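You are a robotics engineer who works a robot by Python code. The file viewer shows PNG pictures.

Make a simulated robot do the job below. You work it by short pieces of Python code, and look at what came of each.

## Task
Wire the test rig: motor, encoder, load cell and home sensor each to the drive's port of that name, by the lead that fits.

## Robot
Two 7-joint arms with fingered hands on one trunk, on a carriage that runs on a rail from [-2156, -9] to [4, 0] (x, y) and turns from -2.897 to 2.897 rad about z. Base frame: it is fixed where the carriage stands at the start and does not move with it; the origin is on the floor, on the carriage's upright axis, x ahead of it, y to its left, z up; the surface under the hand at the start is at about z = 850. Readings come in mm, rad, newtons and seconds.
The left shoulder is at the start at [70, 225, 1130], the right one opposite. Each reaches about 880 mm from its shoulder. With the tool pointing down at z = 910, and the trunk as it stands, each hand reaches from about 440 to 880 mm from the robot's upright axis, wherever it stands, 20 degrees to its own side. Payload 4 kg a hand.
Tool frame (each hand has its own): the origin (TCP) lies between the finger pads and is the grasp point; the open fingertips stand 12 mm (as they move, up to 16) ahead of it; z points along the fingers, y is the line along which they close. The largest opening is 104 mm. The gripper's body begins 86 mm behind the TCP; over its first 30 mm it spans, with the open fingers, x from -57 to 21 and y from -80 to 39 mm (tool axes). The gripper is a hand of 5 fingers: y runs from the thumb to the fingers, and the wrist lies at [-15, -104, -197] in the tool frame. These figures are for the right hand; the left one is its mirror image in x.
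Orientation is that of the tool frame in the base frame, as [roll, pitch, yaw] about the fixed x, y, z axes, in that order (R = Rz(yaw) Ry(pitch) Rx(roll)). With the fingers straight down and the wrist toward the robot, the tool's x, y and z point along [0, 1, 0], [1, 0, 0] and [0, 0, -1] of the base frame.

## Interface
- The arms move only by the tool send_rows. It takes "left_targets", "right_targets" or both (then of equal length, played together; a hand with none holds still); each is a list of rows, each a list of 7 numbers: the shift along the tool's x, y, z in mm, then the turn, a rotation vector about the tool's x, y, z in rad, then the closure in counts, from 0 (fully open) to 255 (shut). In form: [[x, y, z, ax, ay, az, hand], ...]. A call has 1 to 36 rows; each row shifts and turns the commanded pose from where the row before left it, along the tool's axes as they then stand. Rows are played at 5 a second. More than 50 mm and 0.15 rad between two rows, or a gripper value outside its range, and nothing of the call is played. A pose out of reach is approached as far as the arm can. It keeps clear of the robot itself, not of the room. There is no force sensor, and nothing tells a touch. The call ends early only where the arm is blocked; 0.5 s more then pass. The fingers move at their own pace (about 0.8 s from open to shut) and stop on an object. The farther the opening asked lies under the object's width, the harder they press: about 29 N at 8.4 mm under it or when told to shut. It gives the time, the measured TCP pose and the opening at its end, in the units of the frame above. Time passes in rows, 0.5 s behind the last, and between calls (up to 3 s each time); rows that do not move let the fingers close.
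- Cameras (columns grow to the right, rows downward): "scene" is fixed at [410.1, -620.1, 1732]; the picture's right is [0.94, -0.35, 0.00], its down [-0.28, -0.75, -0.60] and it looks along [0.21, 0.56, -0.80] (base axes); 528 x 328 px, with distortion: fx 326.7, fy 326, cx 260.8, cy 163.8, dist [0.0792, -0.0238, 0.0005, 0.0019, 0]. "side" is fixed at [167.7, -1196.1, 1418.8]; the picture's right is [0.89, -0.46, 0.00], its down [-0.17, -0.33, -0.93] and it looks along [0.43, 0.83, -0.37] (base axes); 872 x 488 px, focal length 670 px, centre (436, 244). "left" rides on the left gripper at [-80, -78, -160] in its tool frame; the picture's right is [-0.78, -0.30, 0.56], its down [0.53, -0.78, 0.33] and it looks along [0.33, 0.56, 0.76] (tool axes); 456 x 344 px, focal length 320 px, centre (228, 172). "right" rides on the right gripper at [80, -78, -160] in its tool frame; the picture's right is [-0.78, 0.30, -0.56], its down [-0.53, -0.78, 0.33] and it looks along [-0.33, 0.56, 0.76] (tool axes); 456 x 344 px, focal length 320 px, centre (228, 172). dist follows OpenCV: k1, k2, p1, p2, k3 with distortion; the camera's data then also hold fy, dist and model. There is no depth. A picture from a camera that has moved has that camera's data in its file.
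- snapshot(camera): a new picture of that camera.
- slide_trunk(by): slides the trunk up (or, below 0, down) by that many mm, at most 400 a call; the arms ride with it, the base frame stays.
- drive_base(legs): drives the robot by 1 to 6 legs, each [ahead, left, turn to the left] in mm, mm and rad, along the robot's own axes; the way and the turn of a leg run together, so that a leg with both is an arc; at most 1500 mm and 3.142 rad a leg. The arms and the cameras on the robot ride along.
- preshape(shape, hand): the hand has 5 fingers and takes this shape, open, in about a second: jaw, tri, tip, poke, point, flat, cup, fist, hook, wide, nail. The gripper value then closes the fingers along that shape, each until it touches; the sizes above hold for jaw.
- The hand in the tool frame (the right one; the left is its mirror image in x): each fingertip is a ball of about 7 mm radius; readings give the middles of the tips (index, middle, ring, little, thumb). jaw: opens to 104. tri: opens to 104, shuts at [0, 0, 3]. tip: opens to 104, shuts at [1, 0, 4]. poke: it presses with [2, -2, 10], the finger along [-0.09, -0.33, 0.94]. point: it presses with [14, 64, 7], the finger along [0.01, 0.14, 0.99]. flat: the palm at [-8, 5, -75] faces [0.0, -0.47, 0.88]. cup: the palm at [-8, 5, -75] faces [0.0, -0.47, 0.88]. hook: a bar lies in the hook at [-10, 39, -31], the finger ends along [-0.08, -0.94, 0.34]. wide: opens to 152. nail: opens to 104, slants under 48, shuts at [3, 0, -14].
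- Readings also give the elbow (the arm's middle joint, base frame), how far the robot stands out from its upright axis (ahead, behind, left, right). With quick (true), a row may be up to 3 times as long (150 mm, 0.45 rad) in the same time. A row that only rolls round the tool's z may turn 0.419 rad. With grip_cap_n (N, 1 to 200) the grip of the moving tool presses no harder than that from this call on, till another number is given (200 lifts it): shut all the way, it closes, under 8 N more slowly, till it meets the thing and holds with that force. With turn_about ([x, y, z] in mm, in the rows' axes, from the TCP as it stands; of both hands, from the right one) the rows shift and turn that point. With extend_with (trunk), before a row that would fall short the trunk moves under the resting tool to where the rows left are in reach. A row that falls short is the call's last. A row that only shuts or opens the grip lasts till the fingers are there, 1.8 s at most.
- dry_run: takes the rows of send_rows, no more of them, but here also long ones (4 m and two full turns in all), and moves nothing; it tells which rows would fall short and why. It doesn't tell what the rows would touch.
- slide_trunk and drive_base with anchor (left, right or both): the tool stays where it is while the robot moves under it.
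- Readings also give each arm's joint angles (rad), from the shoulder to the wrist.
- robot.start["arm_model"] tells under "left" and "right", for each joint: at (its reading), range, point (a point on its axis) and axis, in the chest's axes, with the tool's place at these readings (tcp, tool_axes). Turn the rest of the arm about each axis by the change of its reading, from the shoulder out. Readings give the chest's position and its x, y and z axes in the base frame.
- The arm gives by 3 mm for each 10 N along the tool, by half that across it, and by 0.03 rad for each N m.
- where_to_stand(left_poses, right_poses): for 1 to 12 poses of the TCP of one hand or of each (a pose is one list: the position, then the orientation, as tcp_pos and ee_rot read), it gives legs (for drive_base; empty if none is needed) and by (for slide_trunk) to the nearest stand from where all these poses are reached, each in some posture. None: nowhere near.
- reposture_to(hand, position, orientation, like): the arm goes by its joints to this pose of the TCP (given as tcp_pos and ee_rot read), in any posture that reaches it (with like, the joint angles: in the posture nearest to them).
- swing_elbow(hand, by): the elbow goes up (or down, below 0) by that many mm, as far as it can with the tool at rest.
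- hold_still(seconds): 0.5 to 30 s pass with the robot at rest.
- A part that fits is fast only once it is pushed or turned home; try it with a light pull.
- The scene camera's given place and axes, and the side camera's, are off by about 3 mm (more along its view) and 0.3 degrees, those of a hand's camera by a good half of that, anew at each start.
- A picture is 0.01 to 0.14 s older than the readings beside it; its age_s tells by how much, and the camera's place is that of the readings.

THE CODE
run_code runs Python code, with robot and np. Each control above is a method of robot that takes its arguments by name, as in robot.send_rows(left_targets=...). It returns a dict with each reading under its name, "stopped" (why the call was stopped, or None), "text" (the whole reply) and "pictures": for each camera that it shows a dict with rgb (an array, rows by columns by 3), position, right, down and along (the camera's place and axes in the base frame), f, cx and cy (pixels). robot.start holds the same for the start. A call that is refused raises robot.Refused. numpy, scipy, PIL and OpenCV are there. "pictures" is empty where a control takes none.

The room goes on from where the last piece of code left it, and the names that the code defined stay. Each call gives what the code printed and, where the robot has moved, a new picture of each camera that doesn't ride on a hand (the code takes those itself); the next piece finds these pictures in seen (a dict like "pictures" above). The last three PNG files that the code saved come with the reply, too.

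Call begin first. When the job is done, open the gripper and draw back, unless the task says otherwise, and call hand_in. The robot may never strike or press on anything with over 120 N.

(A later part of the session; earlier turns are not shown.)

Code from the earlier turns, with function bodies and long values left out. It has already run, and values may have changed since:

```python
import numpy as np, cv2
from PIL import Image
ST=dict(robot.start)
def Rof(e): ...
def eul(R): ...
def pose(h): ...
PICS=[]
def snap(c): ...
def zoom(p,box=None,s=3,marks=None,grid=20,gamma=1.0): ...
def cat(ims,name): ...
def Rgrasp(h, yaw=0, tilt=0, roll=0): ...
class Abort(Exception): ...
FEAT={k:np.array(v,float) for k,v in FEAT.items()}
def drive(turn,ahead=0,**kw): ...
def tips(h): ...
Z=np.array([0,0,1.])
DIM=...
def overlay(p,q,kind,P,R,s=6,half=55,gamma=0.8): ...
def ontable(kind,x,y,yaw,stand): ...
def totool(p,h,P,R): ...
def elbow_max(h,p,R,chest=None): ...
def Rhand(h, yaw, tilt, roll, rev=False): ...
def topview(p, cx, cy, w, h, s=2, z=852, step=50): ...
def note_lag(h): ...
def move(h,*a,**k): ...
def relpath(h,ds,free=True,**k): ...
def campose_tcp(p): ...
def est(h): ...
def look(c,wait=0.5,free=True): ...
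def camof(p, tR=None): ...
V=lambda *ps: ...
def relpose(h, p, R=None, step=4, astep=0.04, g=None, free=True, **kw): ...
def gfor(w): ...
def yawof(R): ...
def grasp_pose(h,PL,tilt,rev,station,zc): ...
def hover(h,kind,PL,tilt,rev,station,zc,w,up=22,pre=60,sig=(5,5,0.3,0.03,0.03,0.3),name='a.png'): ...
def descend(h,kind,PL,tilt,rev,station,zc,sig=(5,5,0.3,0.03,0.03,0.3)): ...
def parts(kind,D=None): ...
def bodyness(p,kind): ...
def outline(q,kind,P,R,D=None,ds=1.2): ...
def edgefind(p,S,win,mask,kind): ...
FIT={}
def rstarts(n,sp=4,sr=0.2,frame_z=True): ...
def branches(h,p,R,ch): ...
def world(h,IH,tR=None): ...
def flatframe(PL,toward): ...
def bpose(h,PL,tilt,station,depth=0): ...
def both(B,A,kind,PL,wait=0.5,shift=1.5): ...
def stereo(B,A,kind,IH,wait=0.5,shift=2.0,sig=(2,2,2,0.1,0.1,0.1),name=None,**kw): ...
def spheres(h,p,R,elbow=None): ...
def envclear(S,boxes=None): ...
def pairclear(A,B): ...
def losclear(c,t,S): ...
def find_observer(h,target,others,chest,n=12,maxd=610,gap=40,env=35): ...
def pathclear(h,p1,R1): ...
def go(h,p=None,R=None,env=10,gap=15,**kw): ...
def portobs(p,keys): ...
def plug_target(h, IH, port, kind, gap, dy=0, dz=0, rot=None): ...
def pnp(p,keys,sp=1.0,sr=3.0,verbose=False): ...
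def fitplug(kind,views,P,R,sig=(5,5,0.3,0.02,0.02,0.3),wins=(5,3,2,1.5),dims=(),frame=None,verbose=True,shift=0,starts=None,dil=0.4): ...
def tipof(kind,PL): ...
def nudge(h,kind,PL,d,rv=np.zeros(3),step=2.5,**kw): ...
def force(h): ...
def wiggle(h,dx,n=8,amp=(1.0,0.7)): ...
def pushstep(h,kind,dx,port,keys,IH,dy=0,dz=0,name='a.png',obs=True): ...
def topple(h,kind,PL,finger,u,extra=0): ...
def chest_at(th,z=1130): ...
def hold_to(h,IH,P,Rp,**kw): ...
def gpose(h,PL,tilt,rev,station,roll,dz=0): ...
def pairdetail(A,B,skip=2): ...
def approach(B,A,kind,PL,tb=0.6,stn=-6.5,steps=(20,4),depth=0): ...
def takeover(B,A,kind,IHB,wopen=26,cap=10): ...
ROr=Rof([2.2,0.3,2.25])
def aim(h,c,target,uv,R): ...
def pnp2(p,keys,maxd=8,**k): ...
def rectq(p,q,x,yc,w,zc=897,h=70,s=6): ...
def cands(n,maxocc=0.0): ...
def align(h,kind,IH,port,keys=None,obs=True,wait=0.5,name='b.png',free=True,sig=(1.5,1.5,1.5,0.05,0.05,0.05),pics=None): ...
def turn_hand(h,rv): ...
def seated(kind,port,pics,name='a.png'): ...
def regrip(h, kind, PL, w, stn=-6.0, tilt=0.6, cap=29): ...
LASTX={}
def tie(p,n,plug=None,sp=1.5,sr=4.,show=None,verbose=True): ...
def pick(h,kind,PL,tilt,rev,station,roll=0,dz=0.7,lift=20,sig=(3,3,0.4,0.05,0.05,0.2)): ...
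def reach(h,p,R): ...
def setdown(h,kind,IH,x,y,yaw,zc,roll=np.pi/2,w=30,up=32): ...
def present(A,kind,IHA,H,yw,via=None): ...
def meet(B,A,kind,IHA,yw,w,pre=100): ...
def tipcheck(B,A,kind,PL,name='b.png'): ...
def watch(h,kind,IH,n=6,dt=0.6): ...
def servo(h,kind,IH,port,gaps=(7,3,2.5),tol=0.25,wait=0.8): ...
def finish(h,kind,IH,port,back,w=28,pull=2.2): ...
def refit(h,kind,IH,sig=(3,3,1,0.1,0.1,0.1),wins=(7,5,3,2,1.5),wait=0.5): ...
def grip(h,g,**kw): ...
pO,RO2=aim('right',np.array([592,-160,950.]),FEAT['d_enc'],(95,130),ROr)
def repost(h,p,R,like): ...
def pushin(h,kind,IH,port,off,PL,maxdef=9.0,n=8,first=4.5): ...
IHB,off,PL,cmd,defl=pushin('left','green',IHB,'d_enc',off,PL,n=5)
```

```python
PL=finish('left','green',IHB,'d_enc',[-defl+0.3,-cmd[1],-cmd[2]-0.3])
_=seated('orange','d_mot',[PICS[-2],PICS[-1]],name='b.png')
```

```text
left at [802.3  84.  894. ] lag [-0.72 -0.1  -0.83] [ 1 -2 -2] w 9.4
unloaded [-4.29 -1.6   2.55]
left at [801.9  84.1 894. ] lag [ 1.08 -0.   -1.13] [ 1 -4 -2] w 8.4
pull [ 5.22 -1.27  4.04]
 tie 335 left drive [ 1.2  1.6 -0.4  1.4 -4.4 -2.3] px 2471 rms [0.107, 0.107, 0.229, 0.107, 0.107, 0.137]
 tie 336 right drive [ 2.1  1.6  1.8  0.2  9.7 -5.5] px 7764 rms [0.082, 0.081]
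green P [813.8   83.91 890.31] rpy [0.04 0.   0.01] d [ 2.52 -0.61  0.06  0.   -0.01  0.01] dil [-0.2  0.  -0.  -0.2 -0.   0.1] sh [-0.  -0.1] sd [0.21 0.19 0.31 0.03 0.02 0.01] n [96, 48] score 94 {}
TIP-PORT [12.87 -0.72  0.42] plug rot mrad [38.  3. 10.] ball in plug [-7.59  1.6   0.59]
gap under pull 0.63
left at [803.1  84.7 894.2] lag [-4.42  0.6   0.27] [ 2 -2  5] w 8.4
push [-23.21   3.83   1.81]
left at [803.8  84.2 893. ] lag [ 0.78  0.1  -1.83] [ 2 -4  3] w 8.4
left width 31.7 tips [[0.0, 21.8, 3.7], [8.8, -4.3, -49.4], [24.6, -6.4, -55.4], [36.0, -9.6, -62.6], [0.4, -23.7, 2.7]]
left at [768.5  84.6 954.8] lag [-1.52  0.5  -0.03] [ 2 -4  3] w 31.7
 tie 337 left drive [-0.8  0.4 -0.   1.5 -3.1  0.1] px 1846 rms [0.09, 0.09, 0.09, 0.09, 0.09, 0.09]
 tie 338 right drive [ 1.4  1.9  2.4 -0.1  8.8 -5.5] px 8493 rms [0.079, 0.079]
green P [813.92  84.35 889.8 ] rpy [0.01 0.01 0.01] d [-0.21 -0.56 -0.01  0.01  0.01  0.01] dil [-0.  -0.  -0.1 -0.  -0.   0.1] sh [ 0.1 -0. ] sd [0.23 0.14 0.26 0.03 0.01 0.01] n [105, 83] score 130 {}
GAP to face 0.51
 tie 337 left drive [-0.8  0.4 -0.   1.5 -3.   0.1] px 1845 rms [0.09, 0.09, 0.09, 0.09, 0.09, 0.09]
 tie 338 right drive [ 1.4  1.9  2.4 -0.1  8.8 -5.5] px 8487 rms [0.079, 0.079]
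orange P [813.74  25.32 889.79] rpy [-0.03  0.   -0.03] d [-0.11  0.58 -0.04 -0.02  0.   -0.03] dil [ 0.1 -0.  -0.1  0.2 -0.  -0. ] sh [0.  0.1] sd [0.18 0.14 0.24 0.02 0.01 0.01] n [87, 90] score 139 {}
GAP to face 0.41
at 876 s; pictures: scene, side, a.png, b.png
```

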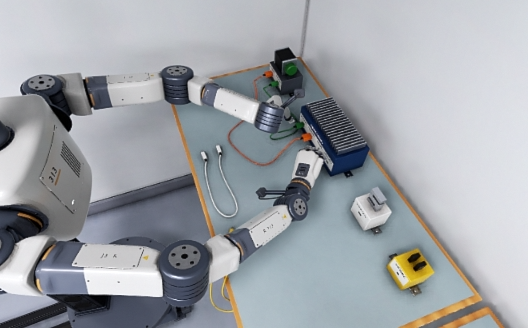

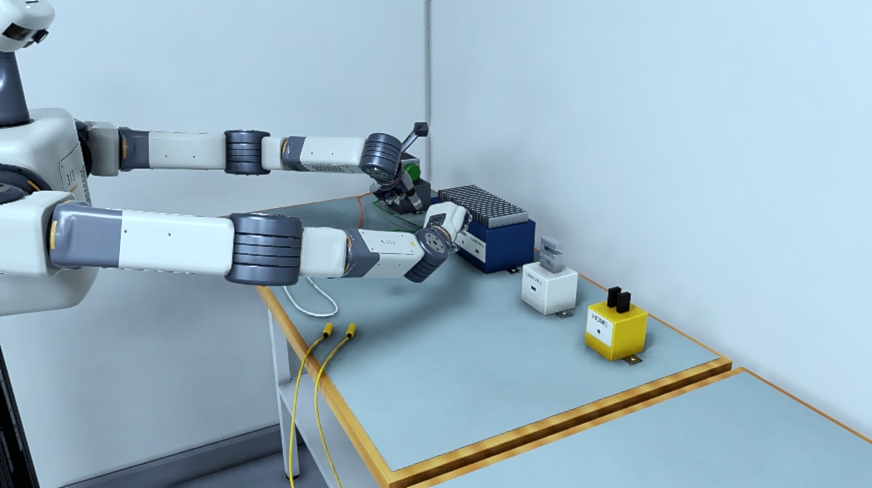

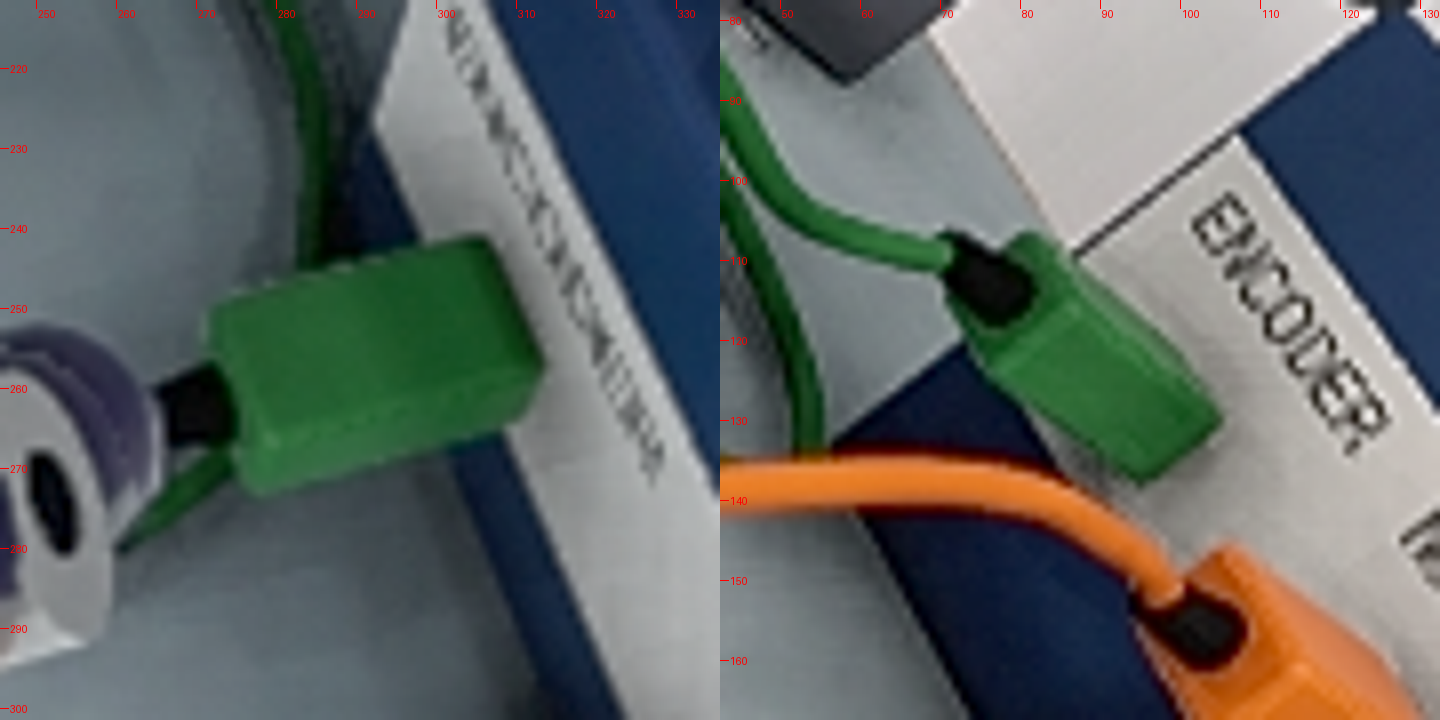

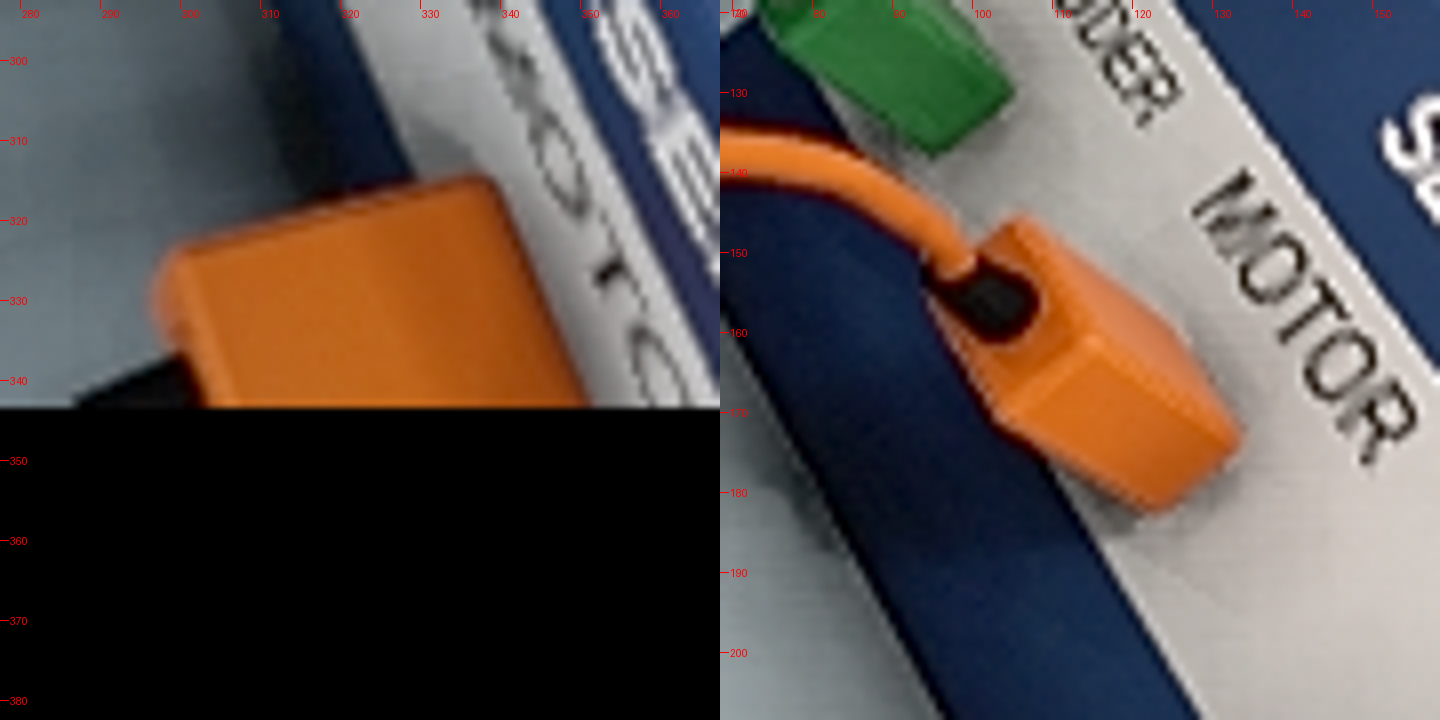

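```python
go('right',[735,-150,1015],RO2,step=20)
go('right',[580,-300,1070],Rhand('right',1.5,0.5,-0.5));print(np.round(ST['right_joint angles'],2))
go('left',[680,130,1020],Rgrasp('left',-0.5,0.4))
drive(0.0-ST['robot x, y, heading'][2],anchor='both')
W1=ontable('white',520,105,1.55,True)
p,R=gpose('left',W1,0.43,True,6.5,0)
go('left',[600,130,1000],Rgrasp('left',-1.3,0.43),g=gfor(28))
go('left',p+Z*90,R);print(np.round(ST['left_joint angles'],2))
go('left',p+Z*30,R,step=15);print(np.round(ST['left_joint angles'],2))
a=look('left');W1=fitplug('white',V(a),*W1,sig=(6,6,0.4,0.05,0.05,0.3),wins=(7,5,3,2,1.5),starts=rstarts(8,sr=0.1))
overlay(a,camof(a),'white',*W1,half=70).save('a.png');zoom(a,s=2).save('b.png')
```

```text
right at [ 736.7 -149.4 1014.3] err [ 1.7  0.6 -0.7] [-1  1 -7] w 27.5 elb [302.7, -436.5, 1142.9]
right at [ 579.2 -300.1 1069.6] err [-0.8 -0.1 -0.4] [ 5 -2  7] w 27.5 elb [129.7, -559.7, 1119.6]
[ 1.45  1.15 -1.32  1.93  1.11 -0.54  0.95]
left at [ 677.3  127.2 1019.2] err [-2.7 -2.8 -0.8] [ 0 -2  0] w 31.7 elb [416.9, 355.7, 1101.6]
base [-2.3, -1.5, -0.008] chest [-0.8, -0.5, 1131.8] L [678.4, 126.2, 1018.0] [392.0, 344.6, 1107.0] R [577.5, -302.2, 1071.1] [123.5, -560.9, 1126.9]
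left at [ 599.4  130.8 1002. ] err [-0.6  0.8  2. ] [-4 -4 -4] w 31.7 elb [312.8, 457.3, 1080.9]
left at [522.9 114.4 950.6] err [ 2.03  1.46 -0.78] [ 4 -1  7] w 31.7 elb [273.4, 488.1, 1064.5]
[ 1.2   0.96 -1.16  2.15  0.99 -1.16  1.33]
left at [518.7 112.1 890.5] err [-2.17 -0.84 -0.88] [ 3  0 -4] w 31.7 elb [262.6, 488.9, 1035.6]
[ 1.07  0.96 -1.21  2.14  0.84 -1.06  1.35]
white P [518.13 100.2  858.15] rpy [ 1.59 -0.01  1.56] d [-1.87 -4.8  -0.05  0.01  0.02  0.01] dil [-0.1 -0.1 -0.1] sh [] sd [0.16 0.16 0.39 0.03 0.02 0.01] n [123] score 112 {}
at 889 s; pictures: scene, side, a.png, b.png
```

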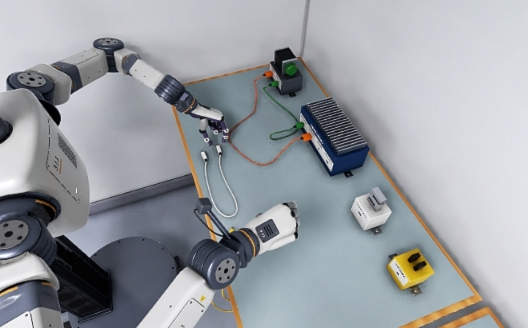

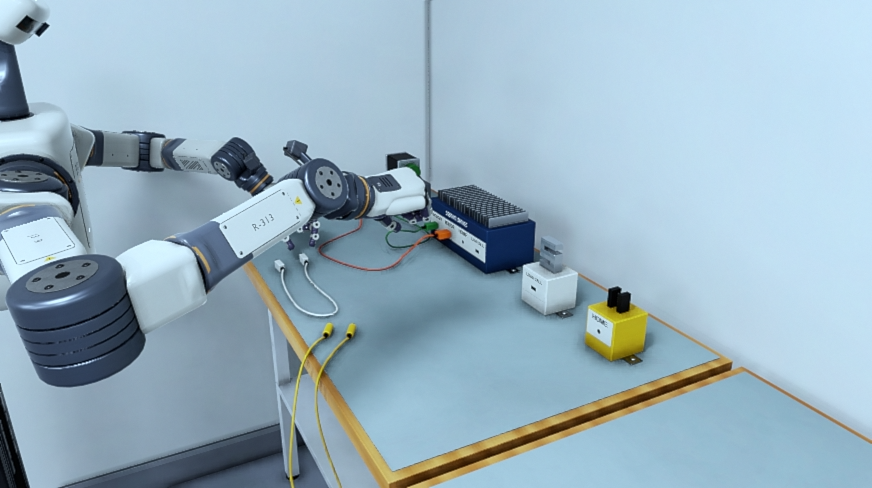

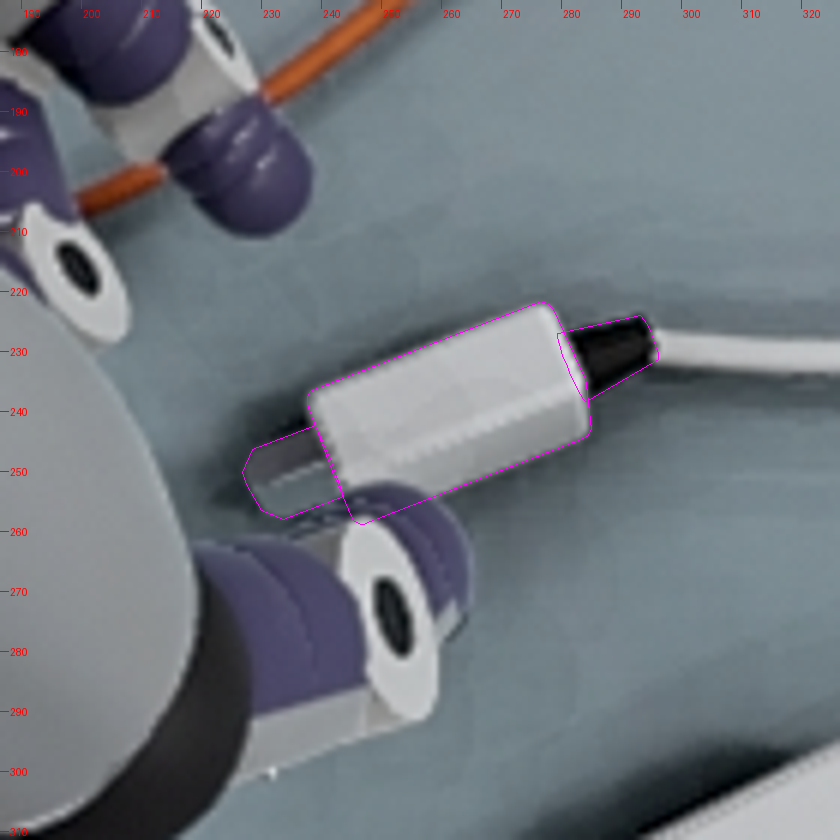

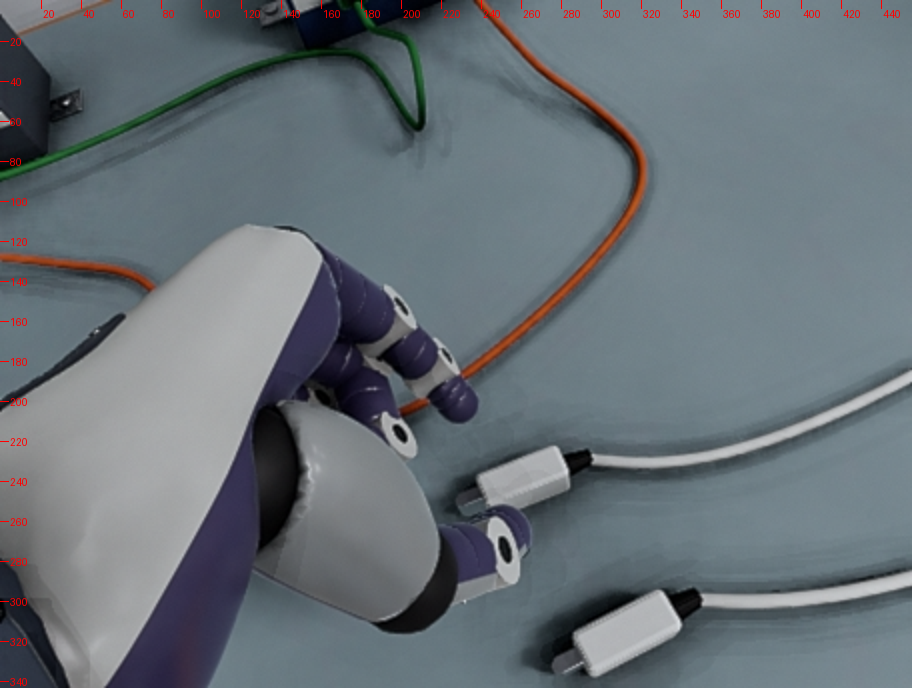

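```python
IHA=pick('left','white',W1,0.43,True,6.5,dz=0.4)
assert FIT['score']>70
Image.open('a.png').save('c.png')
go('left',[555,70,930],Rhand('left',1.55,0.43,0.2,True),step=15,env=0)
IHA=present('left','white',IHA,[600,0,975],1.5)
PL=meet('right','left','white',IHA,1.5,30)
```

```text
left at [518.2 107.3 880.6] dlag [-0.73 -0.85  0.8 ] [-1  3 -5] w 31.7
white P [518.75 102.04 858.16] rpy [ 1.58 -0.01  1.56] d [ 0.61  1.84  0.01  0.   -0.01  0.  ] dil [0.1 0.  0. ] sh [] sd [0.17 0.13 0.39 0.02 0.02 0.01] n [135] score 122 {}
left at [521.6 109.5 866.2] dlag [ 2.1  -0.49  1.38] [-1  1 -1] w 31.7
white P [516.74 101.84 858.12] rpy [ 1.58 -0.02  1.56] d [-2.   -0.2  -0.04  0.01  0.01  0.  ] dil [ 0. -0.  0.] sh [] sd [0.17 0.12 0.39 0.02 0.02 0.01] n [153] score 140 {}
left at [516.7 108.8 863.5] dlag [-0.79 -0.99  1.66] [-1  1 -2] w 31.7
white P [518.07 101.51 858.09] rpy [ 1.58 -0.02  1.56] d [ 1.33 -0.33 -0.03 -0.    0.   -0.  ] dil [-0.  -0.1  0. ] sh [] sd [0.18 0.12 0.39 0.02 0.02 0.01] n [156] score 142 {}
ball in plug [ 6.64  0.71 -1.59] tips z [858.74 859.5 ]
left width 4.3 tips [[-1.2, 9.8, 5.2], [8.8, -4.2, -52.0], [25.2, -7.0, -60.5], [35.9, -8.1, -66.1], [-1.0, -12.3, 2.9]]
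 settled 4.1
left at [518.7 107.6 880.5] lag [-0.89 -2.9  -1.87] [  3   3 -10] w 4.1
refit [-5.53 -1.03  7.24] [-1.52  0.49  0.01] scores [79, 83, 84]
held [516.32 101.31 877.72] [ 1.62 -0.06  1.55] w 4.1 ball in plug [6.64 0.71 0.24]
left at [551.6  70.7 930.7] err [-3.4  0.7  0.7] [-3 -3 -2] w 5.6 elb [326.7, 436.6, 1055.9]
left at [607.2   8.4 979.1] err [3.09 0.62 1.5 ] [-1  4  3] w 5.1 elb [404.8, 294.8, 1102.3]
[ 1.45  0.27 -1.17  1.06  1.56 -1.62  0.98]
refit [-5.97 -0.78  7.61] [-1.54  0.51 -0.05] scores [74, 75, 75]
ball in plug [7.21 0.68 0.37] w 5.1
[603.39  -0.82 975.81] [-0.81 -0.09  1.49]
[(3, 0, 11.4), (3, 2, 13.2), (1, 2, 13.8), (2, 0, 14.3), (1, 3, 15.1), (3, 1, 24.6)]
right at [ 537.2  -65.1 1030. ] err [1.08 0.28 1.06] [ 1 -1 -5] w 29.3 elb [255.5, -481.8, 1005.6]
[ 0.95  0.89 -1.22  2.35 -0.3  -0.97  1.88]
right at [571.8 -35.2 998.8] err [-0.03 -0.65 -1.86] [1 0 6] w 29.3 elb [277.2, -448.8, 978.0]
white P [603.38  -0.99 975.09] rpy [-0.84 -0.04  1.49] d [-0.02 -0.17 -0.72 -0.06 -0.02 -0.  ] dil [ 0.3 -0.1 -0.1  0.2  0.  -0.1] sh [-0.4  0.1] sd [0.73 0.27 0.31 0.01 0.03 0.01] n [94, 93] score 154 {}
ball in plug frame [-33.23   1.24  35.06]
at 906 s; pictures: scene, side, c.png, b.png, a.png
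```

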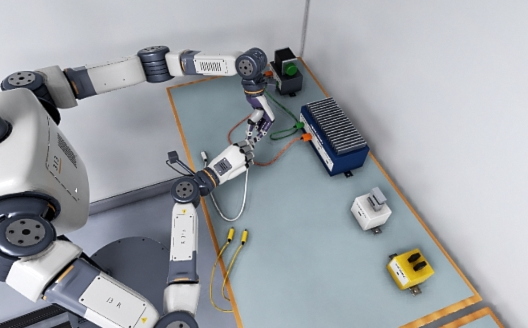

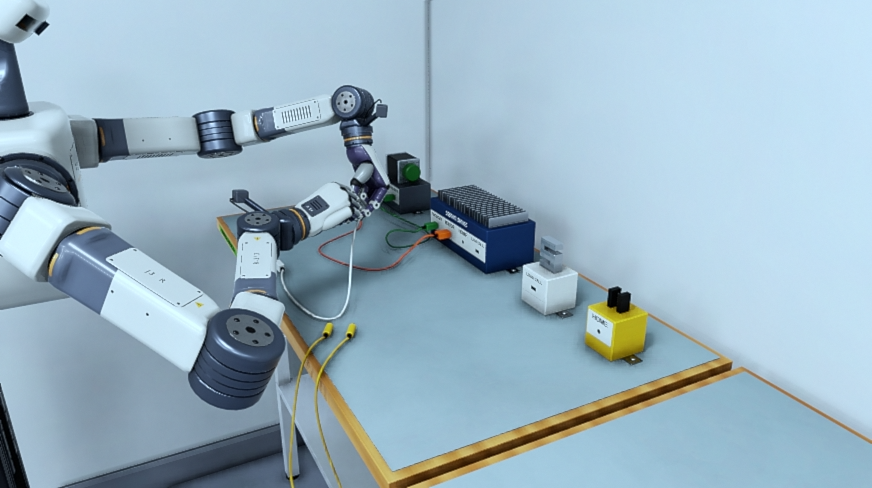

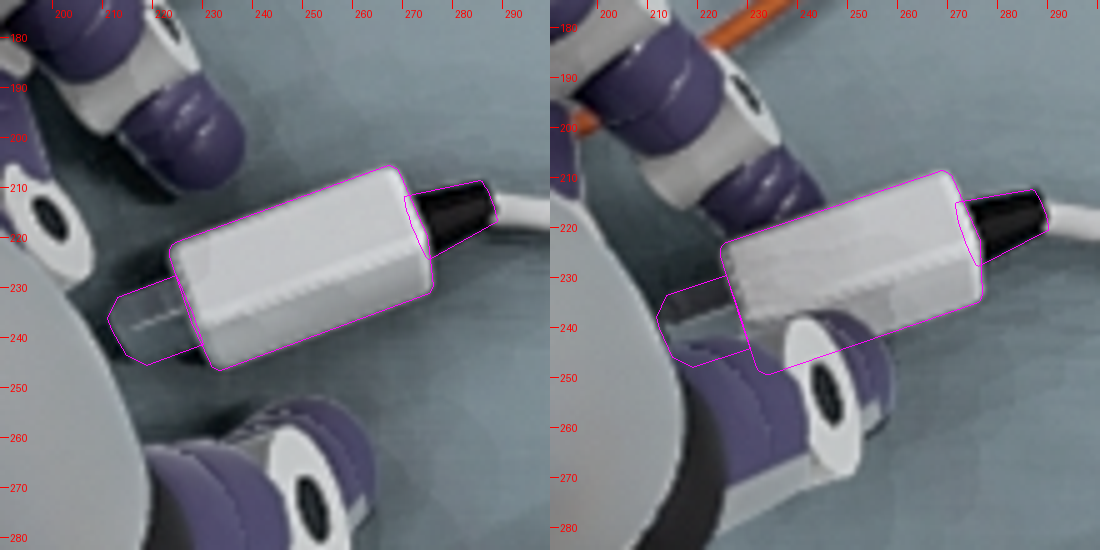

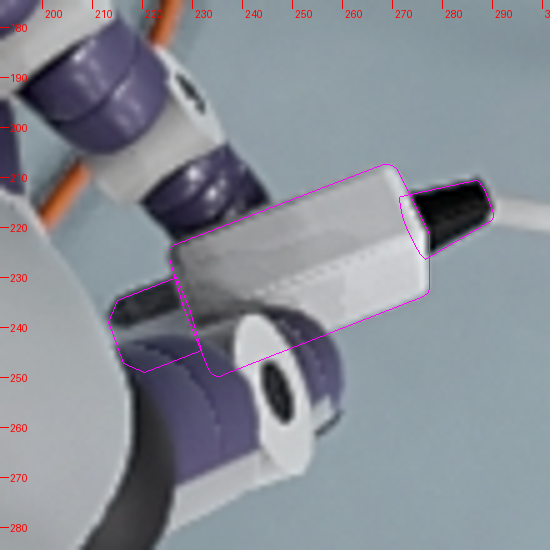

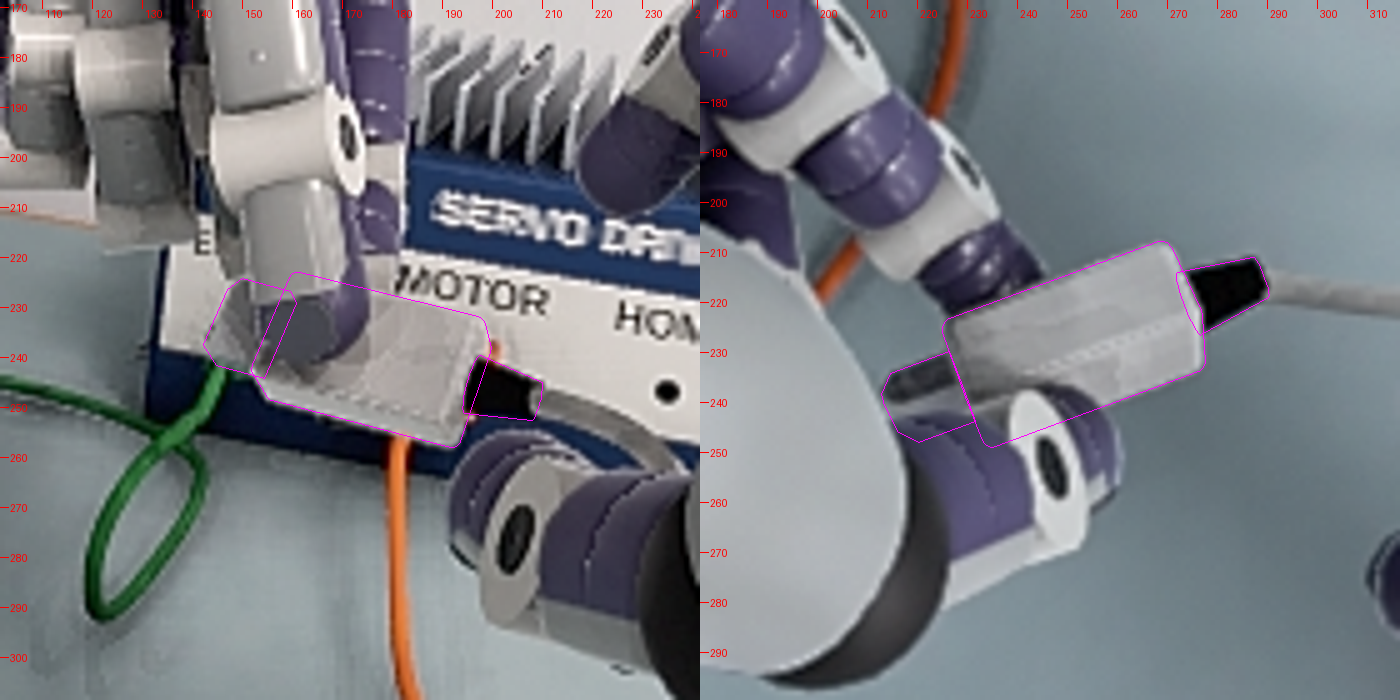

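```python
PL,IHB=approach('right','left','white',PL,depth=0.0)
tipcheck('right','left','white',PL,'a.png')
print(np.linalg.norm(tips('left')[[0,4]][:,None]-tips('right')[[0,4]][None],axis=2))
```

```text
right at [585.4 -19.5 988.4] dlag [-2.32  0.49  0.6 ] [ 4  5 -4] w 29.3
white P [603.35  -0.86 975.69] rpy [-0.77 -0.04  1.49] d [-0.02  0.13  0.6   0.01  0.07  0.01] dil [ 0.1 -0.1 -0.2  0.2  0.2  0.1] sh [ 0.1 -0.1] sd [0.75 0.27 0.28 0.01 0.04 0.01] n [100, 72] score 137 {}
ball in plug frame [-17.72   2.21  17.2 ]
right at [599.9 -13.5 978.7] dlag [ 1.2  -2.04 -1.45] [-2 -3  2] w 29.3
white P [603.25   0.98 975.19] rpy [-0.8  -0.03  1.48] d [-0.1   1.83 -0.49 -0.01 -0.03 -0.02] dil [ 0.1 -0.1 -0.  -0.  -0.1  0. ] sh [ 1.9 -1.2] sd [0.73 0.2  0.31 0.01 0.04 0.02] n [101, 41] score 116 {}
ball in plug frame [-11.1   -0.61   2.86]
right at [601.5  -8.8 976.6] dlag [ 0.63 -1.41 -0.82] [0 2 0] w 29.3
white P [602.95   0.22 975.1 ] rpy [-0.76 -0.03  1.46] d [-0.3  -0.76 -0.09 -0.    0.04 -0.02] dil [-0.  -0.1 -0.1  0.  -0.   0. ] sh [ 1.  -0.2] sd [0.77 0.21 0.3  0.01 0.05 0.02] n [107, 26] score 104 {}
ball in plug frame [-5.97 -0.14 -0.49]
[[27.06 30.86]
 [27.92 28.81]]
at 912 s; pictures: scene, side, a.png
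```

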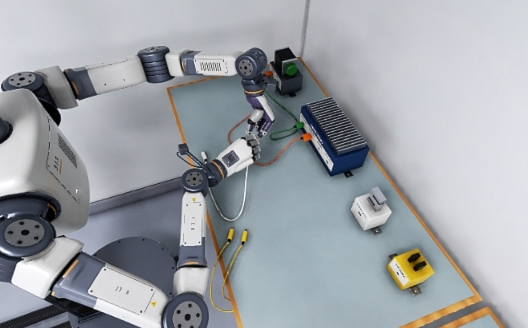

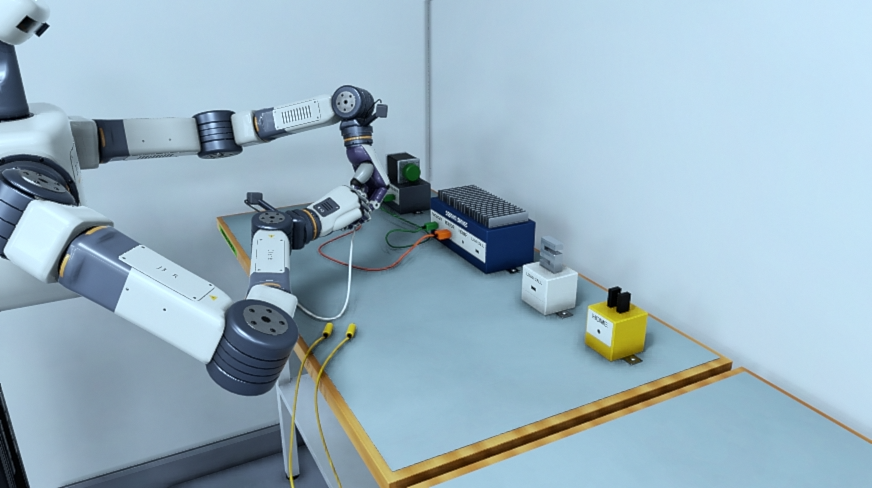

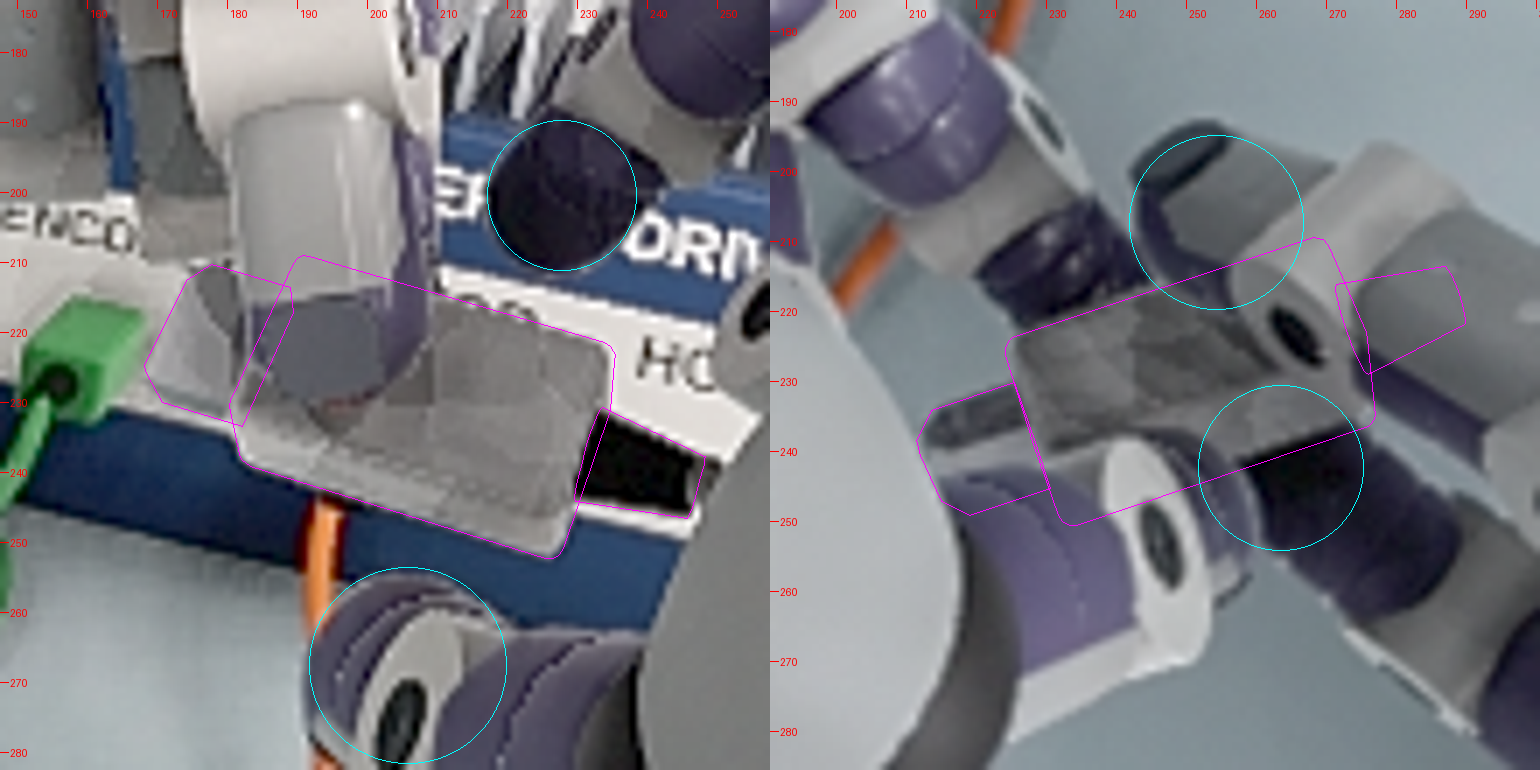

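```python
relpath('right',[PL[1][:,2]*0.7-PL[1][:,0]*0.4],step=1)
t,Rt=est('right');IHB=(Rt.T@(PL[0]-t),Rt.T@PL[1])
IHB=takeover('right','left','white',IHB,wopen=24)
```

```text
right at [601.3  -8.4 978.9] lag [ 0.01 -1.12 -1.24] [-1  2  4] w 29.3
right width 10.8 tips [[1.5, 12.1, 5.6], [-8.1, -4.6, -52.2], [-23.6, -6.9, -60.8], [-36.6, -6.9, -67.5], [-0.2, -15.1, 3.0]]
 settled 11.0
left width 24.4 tips [[0.7, 20.5, 4.4], [8.2, -4.4, -49.0], [25.3, -6.2, -57.1], [36.5, -8.5, -62.6], [0.1, -21.8, 2.8]]
left at [ 633.1   25.1 1008.6] lag [ 1.38  0.48 -0.29] [-1  6  7] w 24.4
white P [ 4.41 -1.28  8.06] rpy [-3.09 -0.61 -0.02] d [-0.69 -0.43  0.63  0.01  0.   -0.02] dil [ 0.2  0.1  0.1  0.1 -0.1  0. ] sh [ 0.6 -2. ] sd [0.39 0.42 0.96 0.04 0.01 0.02] n [105, 51] score 122 {}
ball in plug [-6.24 -0.43  1.2 ] plug vs nominal [0.04 0.01 0.02] w 9.9
at 920 s; pictures: scene, side, a.png
```

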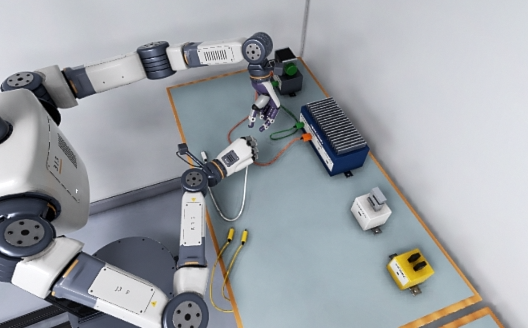

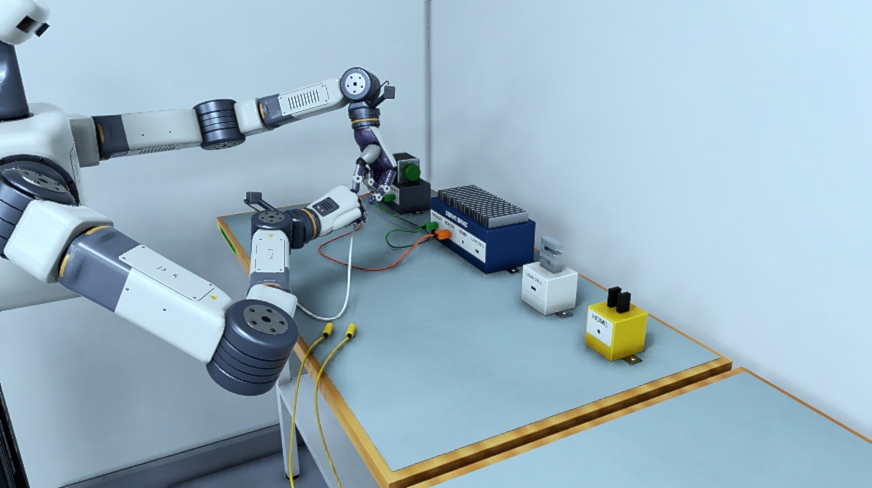

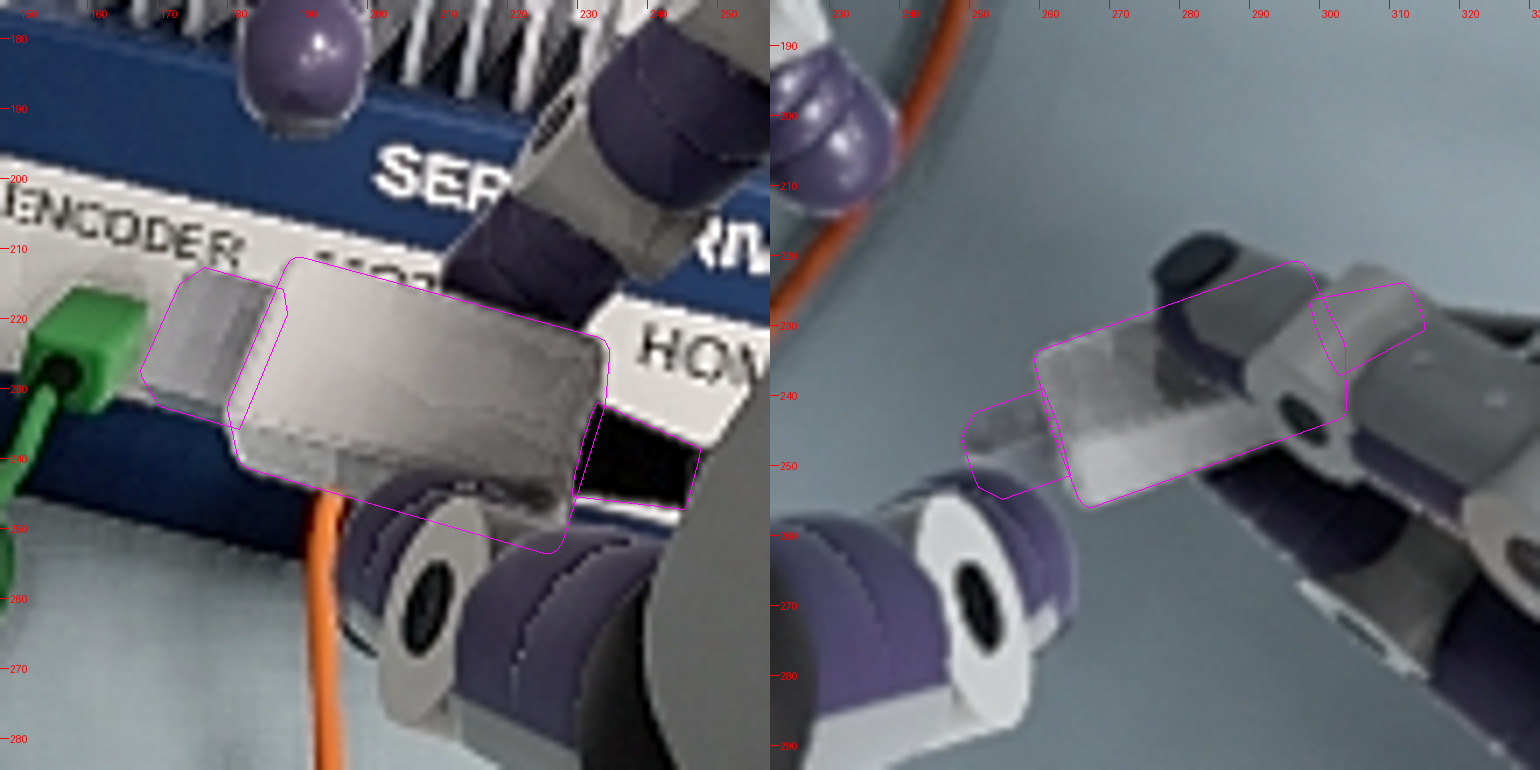

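```python
ROl=np.diag([1,-1,1.])@ROr@np.diag([-1,1,1.])
move('left',d=[10,70,30],step=20)
go('left',[680,150,1040],Rhand('left',1.4,0.3,-0.1,True))
go('right',[650,-130,945],Rgrasp('right',0.7,0.6,-0.3),step=15)
go('right',[710,-250,925],Rgrasp('right',0.1,0.6,0),step=15);print(np.round(ST['right_joint angles'],2))
IHB,im=refit('right','white',IHB,sig=(1,1,1,.05,.1,.1));im.save('b.png')
pI,RIr=plug_target('right',IHB,FEAT['lc'],'white',22)
go('right',pI+[-20,0,10],RIr,step=12);go('right',pI,RIr,step=10);print(np.round(ST['right_joint angles'],2),ST['right_elbow'])
grip('right',255,grip_cap_n=29)
topview(snap('scene'),640,-40,1100,500,s=1.6).save('a.png')
SR=spheres('right',*pose('right'),ST['right_elbow'])
for c in ([590,-55,945],[600,-50,950],[605,-65,945]):
    pO,RO2=aim('left',np.array(c,float),FEAT['lc'],(361,130),ROl);S=spheres('left',pO,RO2)
    print(c,pO,eul(RO2),'env',round(envclear(S)),'pair',round(pairclear(S,SR)),np.round(elbow_max('left',pO,RO2)),'low',round((S[:,2]-S[:,3]).min()))
```

```text
left at [ 642.2   96.  1039.5] err [0.48 1.38 0.61] [-1  2 -3] w 24.4 elb [398.8, 309.7, 1143.1]
left at [ 679.5  149.5 1042.1] err [-0.5 -0.5  2.1] [ 3 -6  3] w 24.4 elb [339.2, 435.2, 1107.7]
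right at [ 651.  -129.5  945.7] err [1.  0.5 0.7] [-2 -3  0] w 9.9 elb [328.0, -373.8, 966.3]
right at [ 709.  -250.5  926.1] err [-1.  -0.5  1.1] [ 2 -2  3] w 10.1 elb [340.2, -352.2, 974.4]
[ 1.    0.42 -0.83  1.48  0.08 -1.81  2.14]
refit [ 4.38 -1.38  7.85] [-3.09 -0.59 -0.02] scores [77, 77, 77]
right at [ 754.  -295.8  904.3] err [-1.28  0.73  0.32] [ 0  3 -6] w 10.1 elb [357.8, -331.9, 992.8]
right at [ 775.8 -295.1  892.6] err [ 0.52  1.43 -1.38] [-3 -4  4] w 10.1 elb [364.4, -318.1, 997.3]
[ 1.1   0.3  -0.86  1.02  0.01 -1.59  2.16] [364.4, -318.1, 997.3]
right width 8.4 tips [[1.9, 10.2, 3.8], [-7.9, -2.8, -57.9], [-25.3, -4.6, -65.4], [-37.0, -5.1, -69.6], [-0.5, -15.1, 3.0]]
 settled 8.3
[590, -55, 945] [ 775.11 -114.7   930.86] [ 2.24 -0.29  0.79] env 33 pair 35 [260. 601.] low 908
[600, -50, 950] [ 782.96 -115.22  932.61] [ 2.25 -0.28  0.76] env 24 pair 40 [252. 611.] low 910
[605, -65, 945] [ 789.35 -126.61  929.19] [ 2.24 -0.29  0.78] env 18 pair 36 [234. 619.] low 906
at 934 s; pictures: scene, side, b.png, a.png
```

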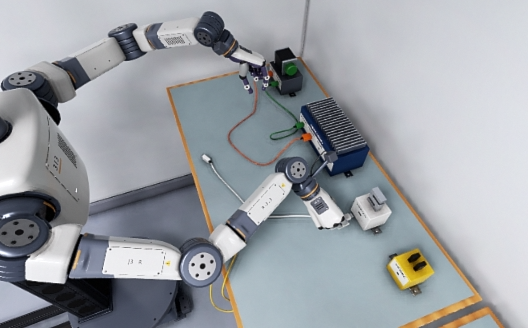

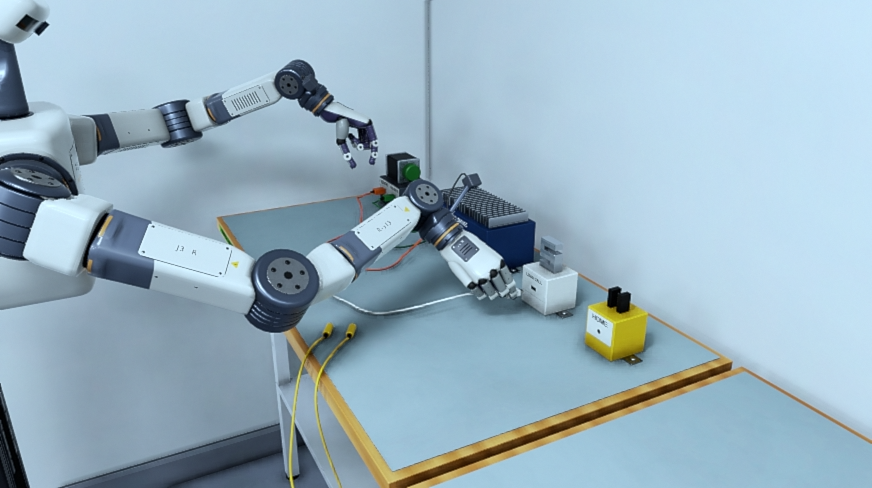

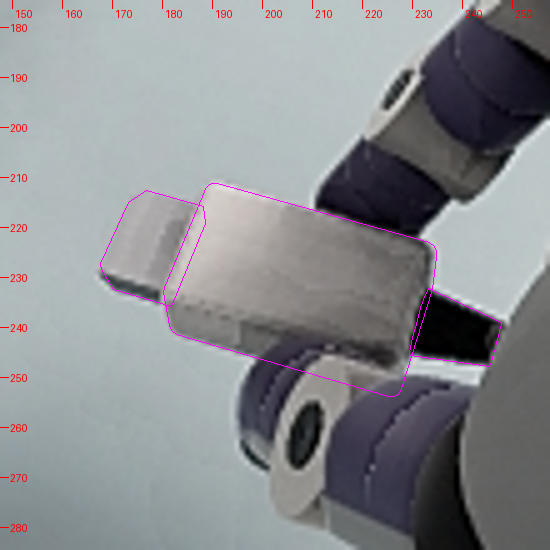

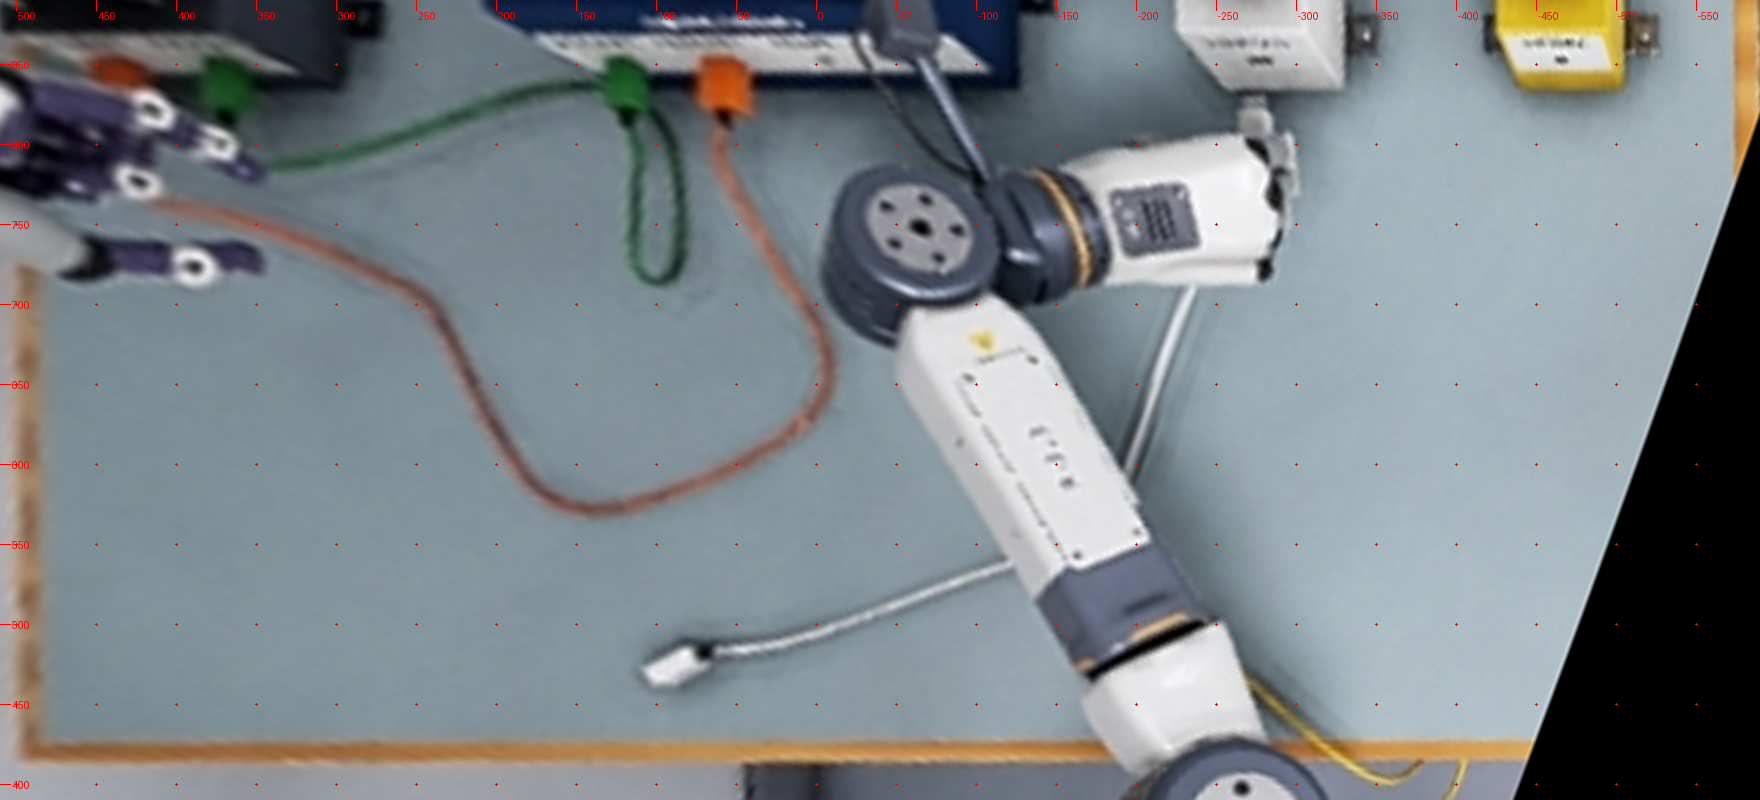

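```python
pO,RO2=aim('left',np.array([598,-48,950.]),FEAT['lc'],(361,130),ROl)
go('left',[720,-10,1035],RO2,step=25,gap=25);print(np.round(ST['left_joint angles'],2),ST['left_elbow'])
go('left',pO+[-15,25,35],RO2,step=20,gap=25)
go('left',pO,RO2,step=15,gap=25);print(np.round(ST['left_joint angles'],2),ST['left_elbow'])
IHB=watch('right','white',IHB,n=3)
LASTX.clear()
IHB,off,rv,PL=align('right','white',IHB,'lc')
cat([zoom(PICS[-2],s=2),zoom(PICS[-1],s=2)],'a.png')
```

```text
left at [ 720.4  -11.9 1032.5] err [ 0.4 -1.9 -2.5] [2 3 3] w 24.4 elb [356.8, 385.3, 1040.6]
[ 1.23  0.55 -1.22  1.51  0.77 -0.21  0.21] [356.8, 385.3, 1040.6]
left at [767.9 -87.8 970.3] err [1.9  0.39 2.43] [-2 -4 -4] w 24.4 elb [387.8, 294.1, 1026.3]
left at [ 780.1 -112.1  930.9] err [-0.9   1.09 -1.97] [-1 -3  5] w 24.4 elb [387.5, 253.0, 1010.7]
[ 1.2   0.16 -1.35  0.94  0.74  0.07  0.16] [387.5, 253.0, 1010.7]
 [-0.1   0.01  0.23] [1.74 0.65 7.39] 30 7.1 [[1.0, 11.3, 3.8], [-0.7, -14.6, 1.4]]
 [-0.03 -0.02  0.11] [ 4.02 -1.33  7.8 ] 67 7.0 [[1.4, 9.5, 4.0], [-5.7, -14.1, 2.7]]
 [ 0.14 -0.06 -0.17] [6.78 0.23 7.83] 62 7.7 [[1.4, 9.5, 4.0], [4.9, -14.9, 2.7]]
 tie 361 right lc [-0.1  0.6  0.4 -0.1  1.9 -3.2] px 3644 rms [0.04]
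 tie 362 left lc [-0.2  0.9 -0.4 -0.5  1.6 -1.8] px 2157 rms [0.032]
white P [ 785.37 -294.77  890.94] rpy [ 0.08 -0.04 -0.18] d [-0.24  0.37  0.33 -0.02  0.02  0.01] dil [ 0.3  0.1 -0.   0.2 -0.1 -0.2] sh [ 0. -0.] sd [0.17 0.21 0.27 0.03 0.01 0.01] n [88, 29] score 99 {}
TIP-PORT [-20.4   -3.81   2.12] plug rot mrad [  79.  -51. -183.] ball in plug [-7.8  -0.78 -0.21]
at 944 s; pictures: scene, side, b.png, a.png
```

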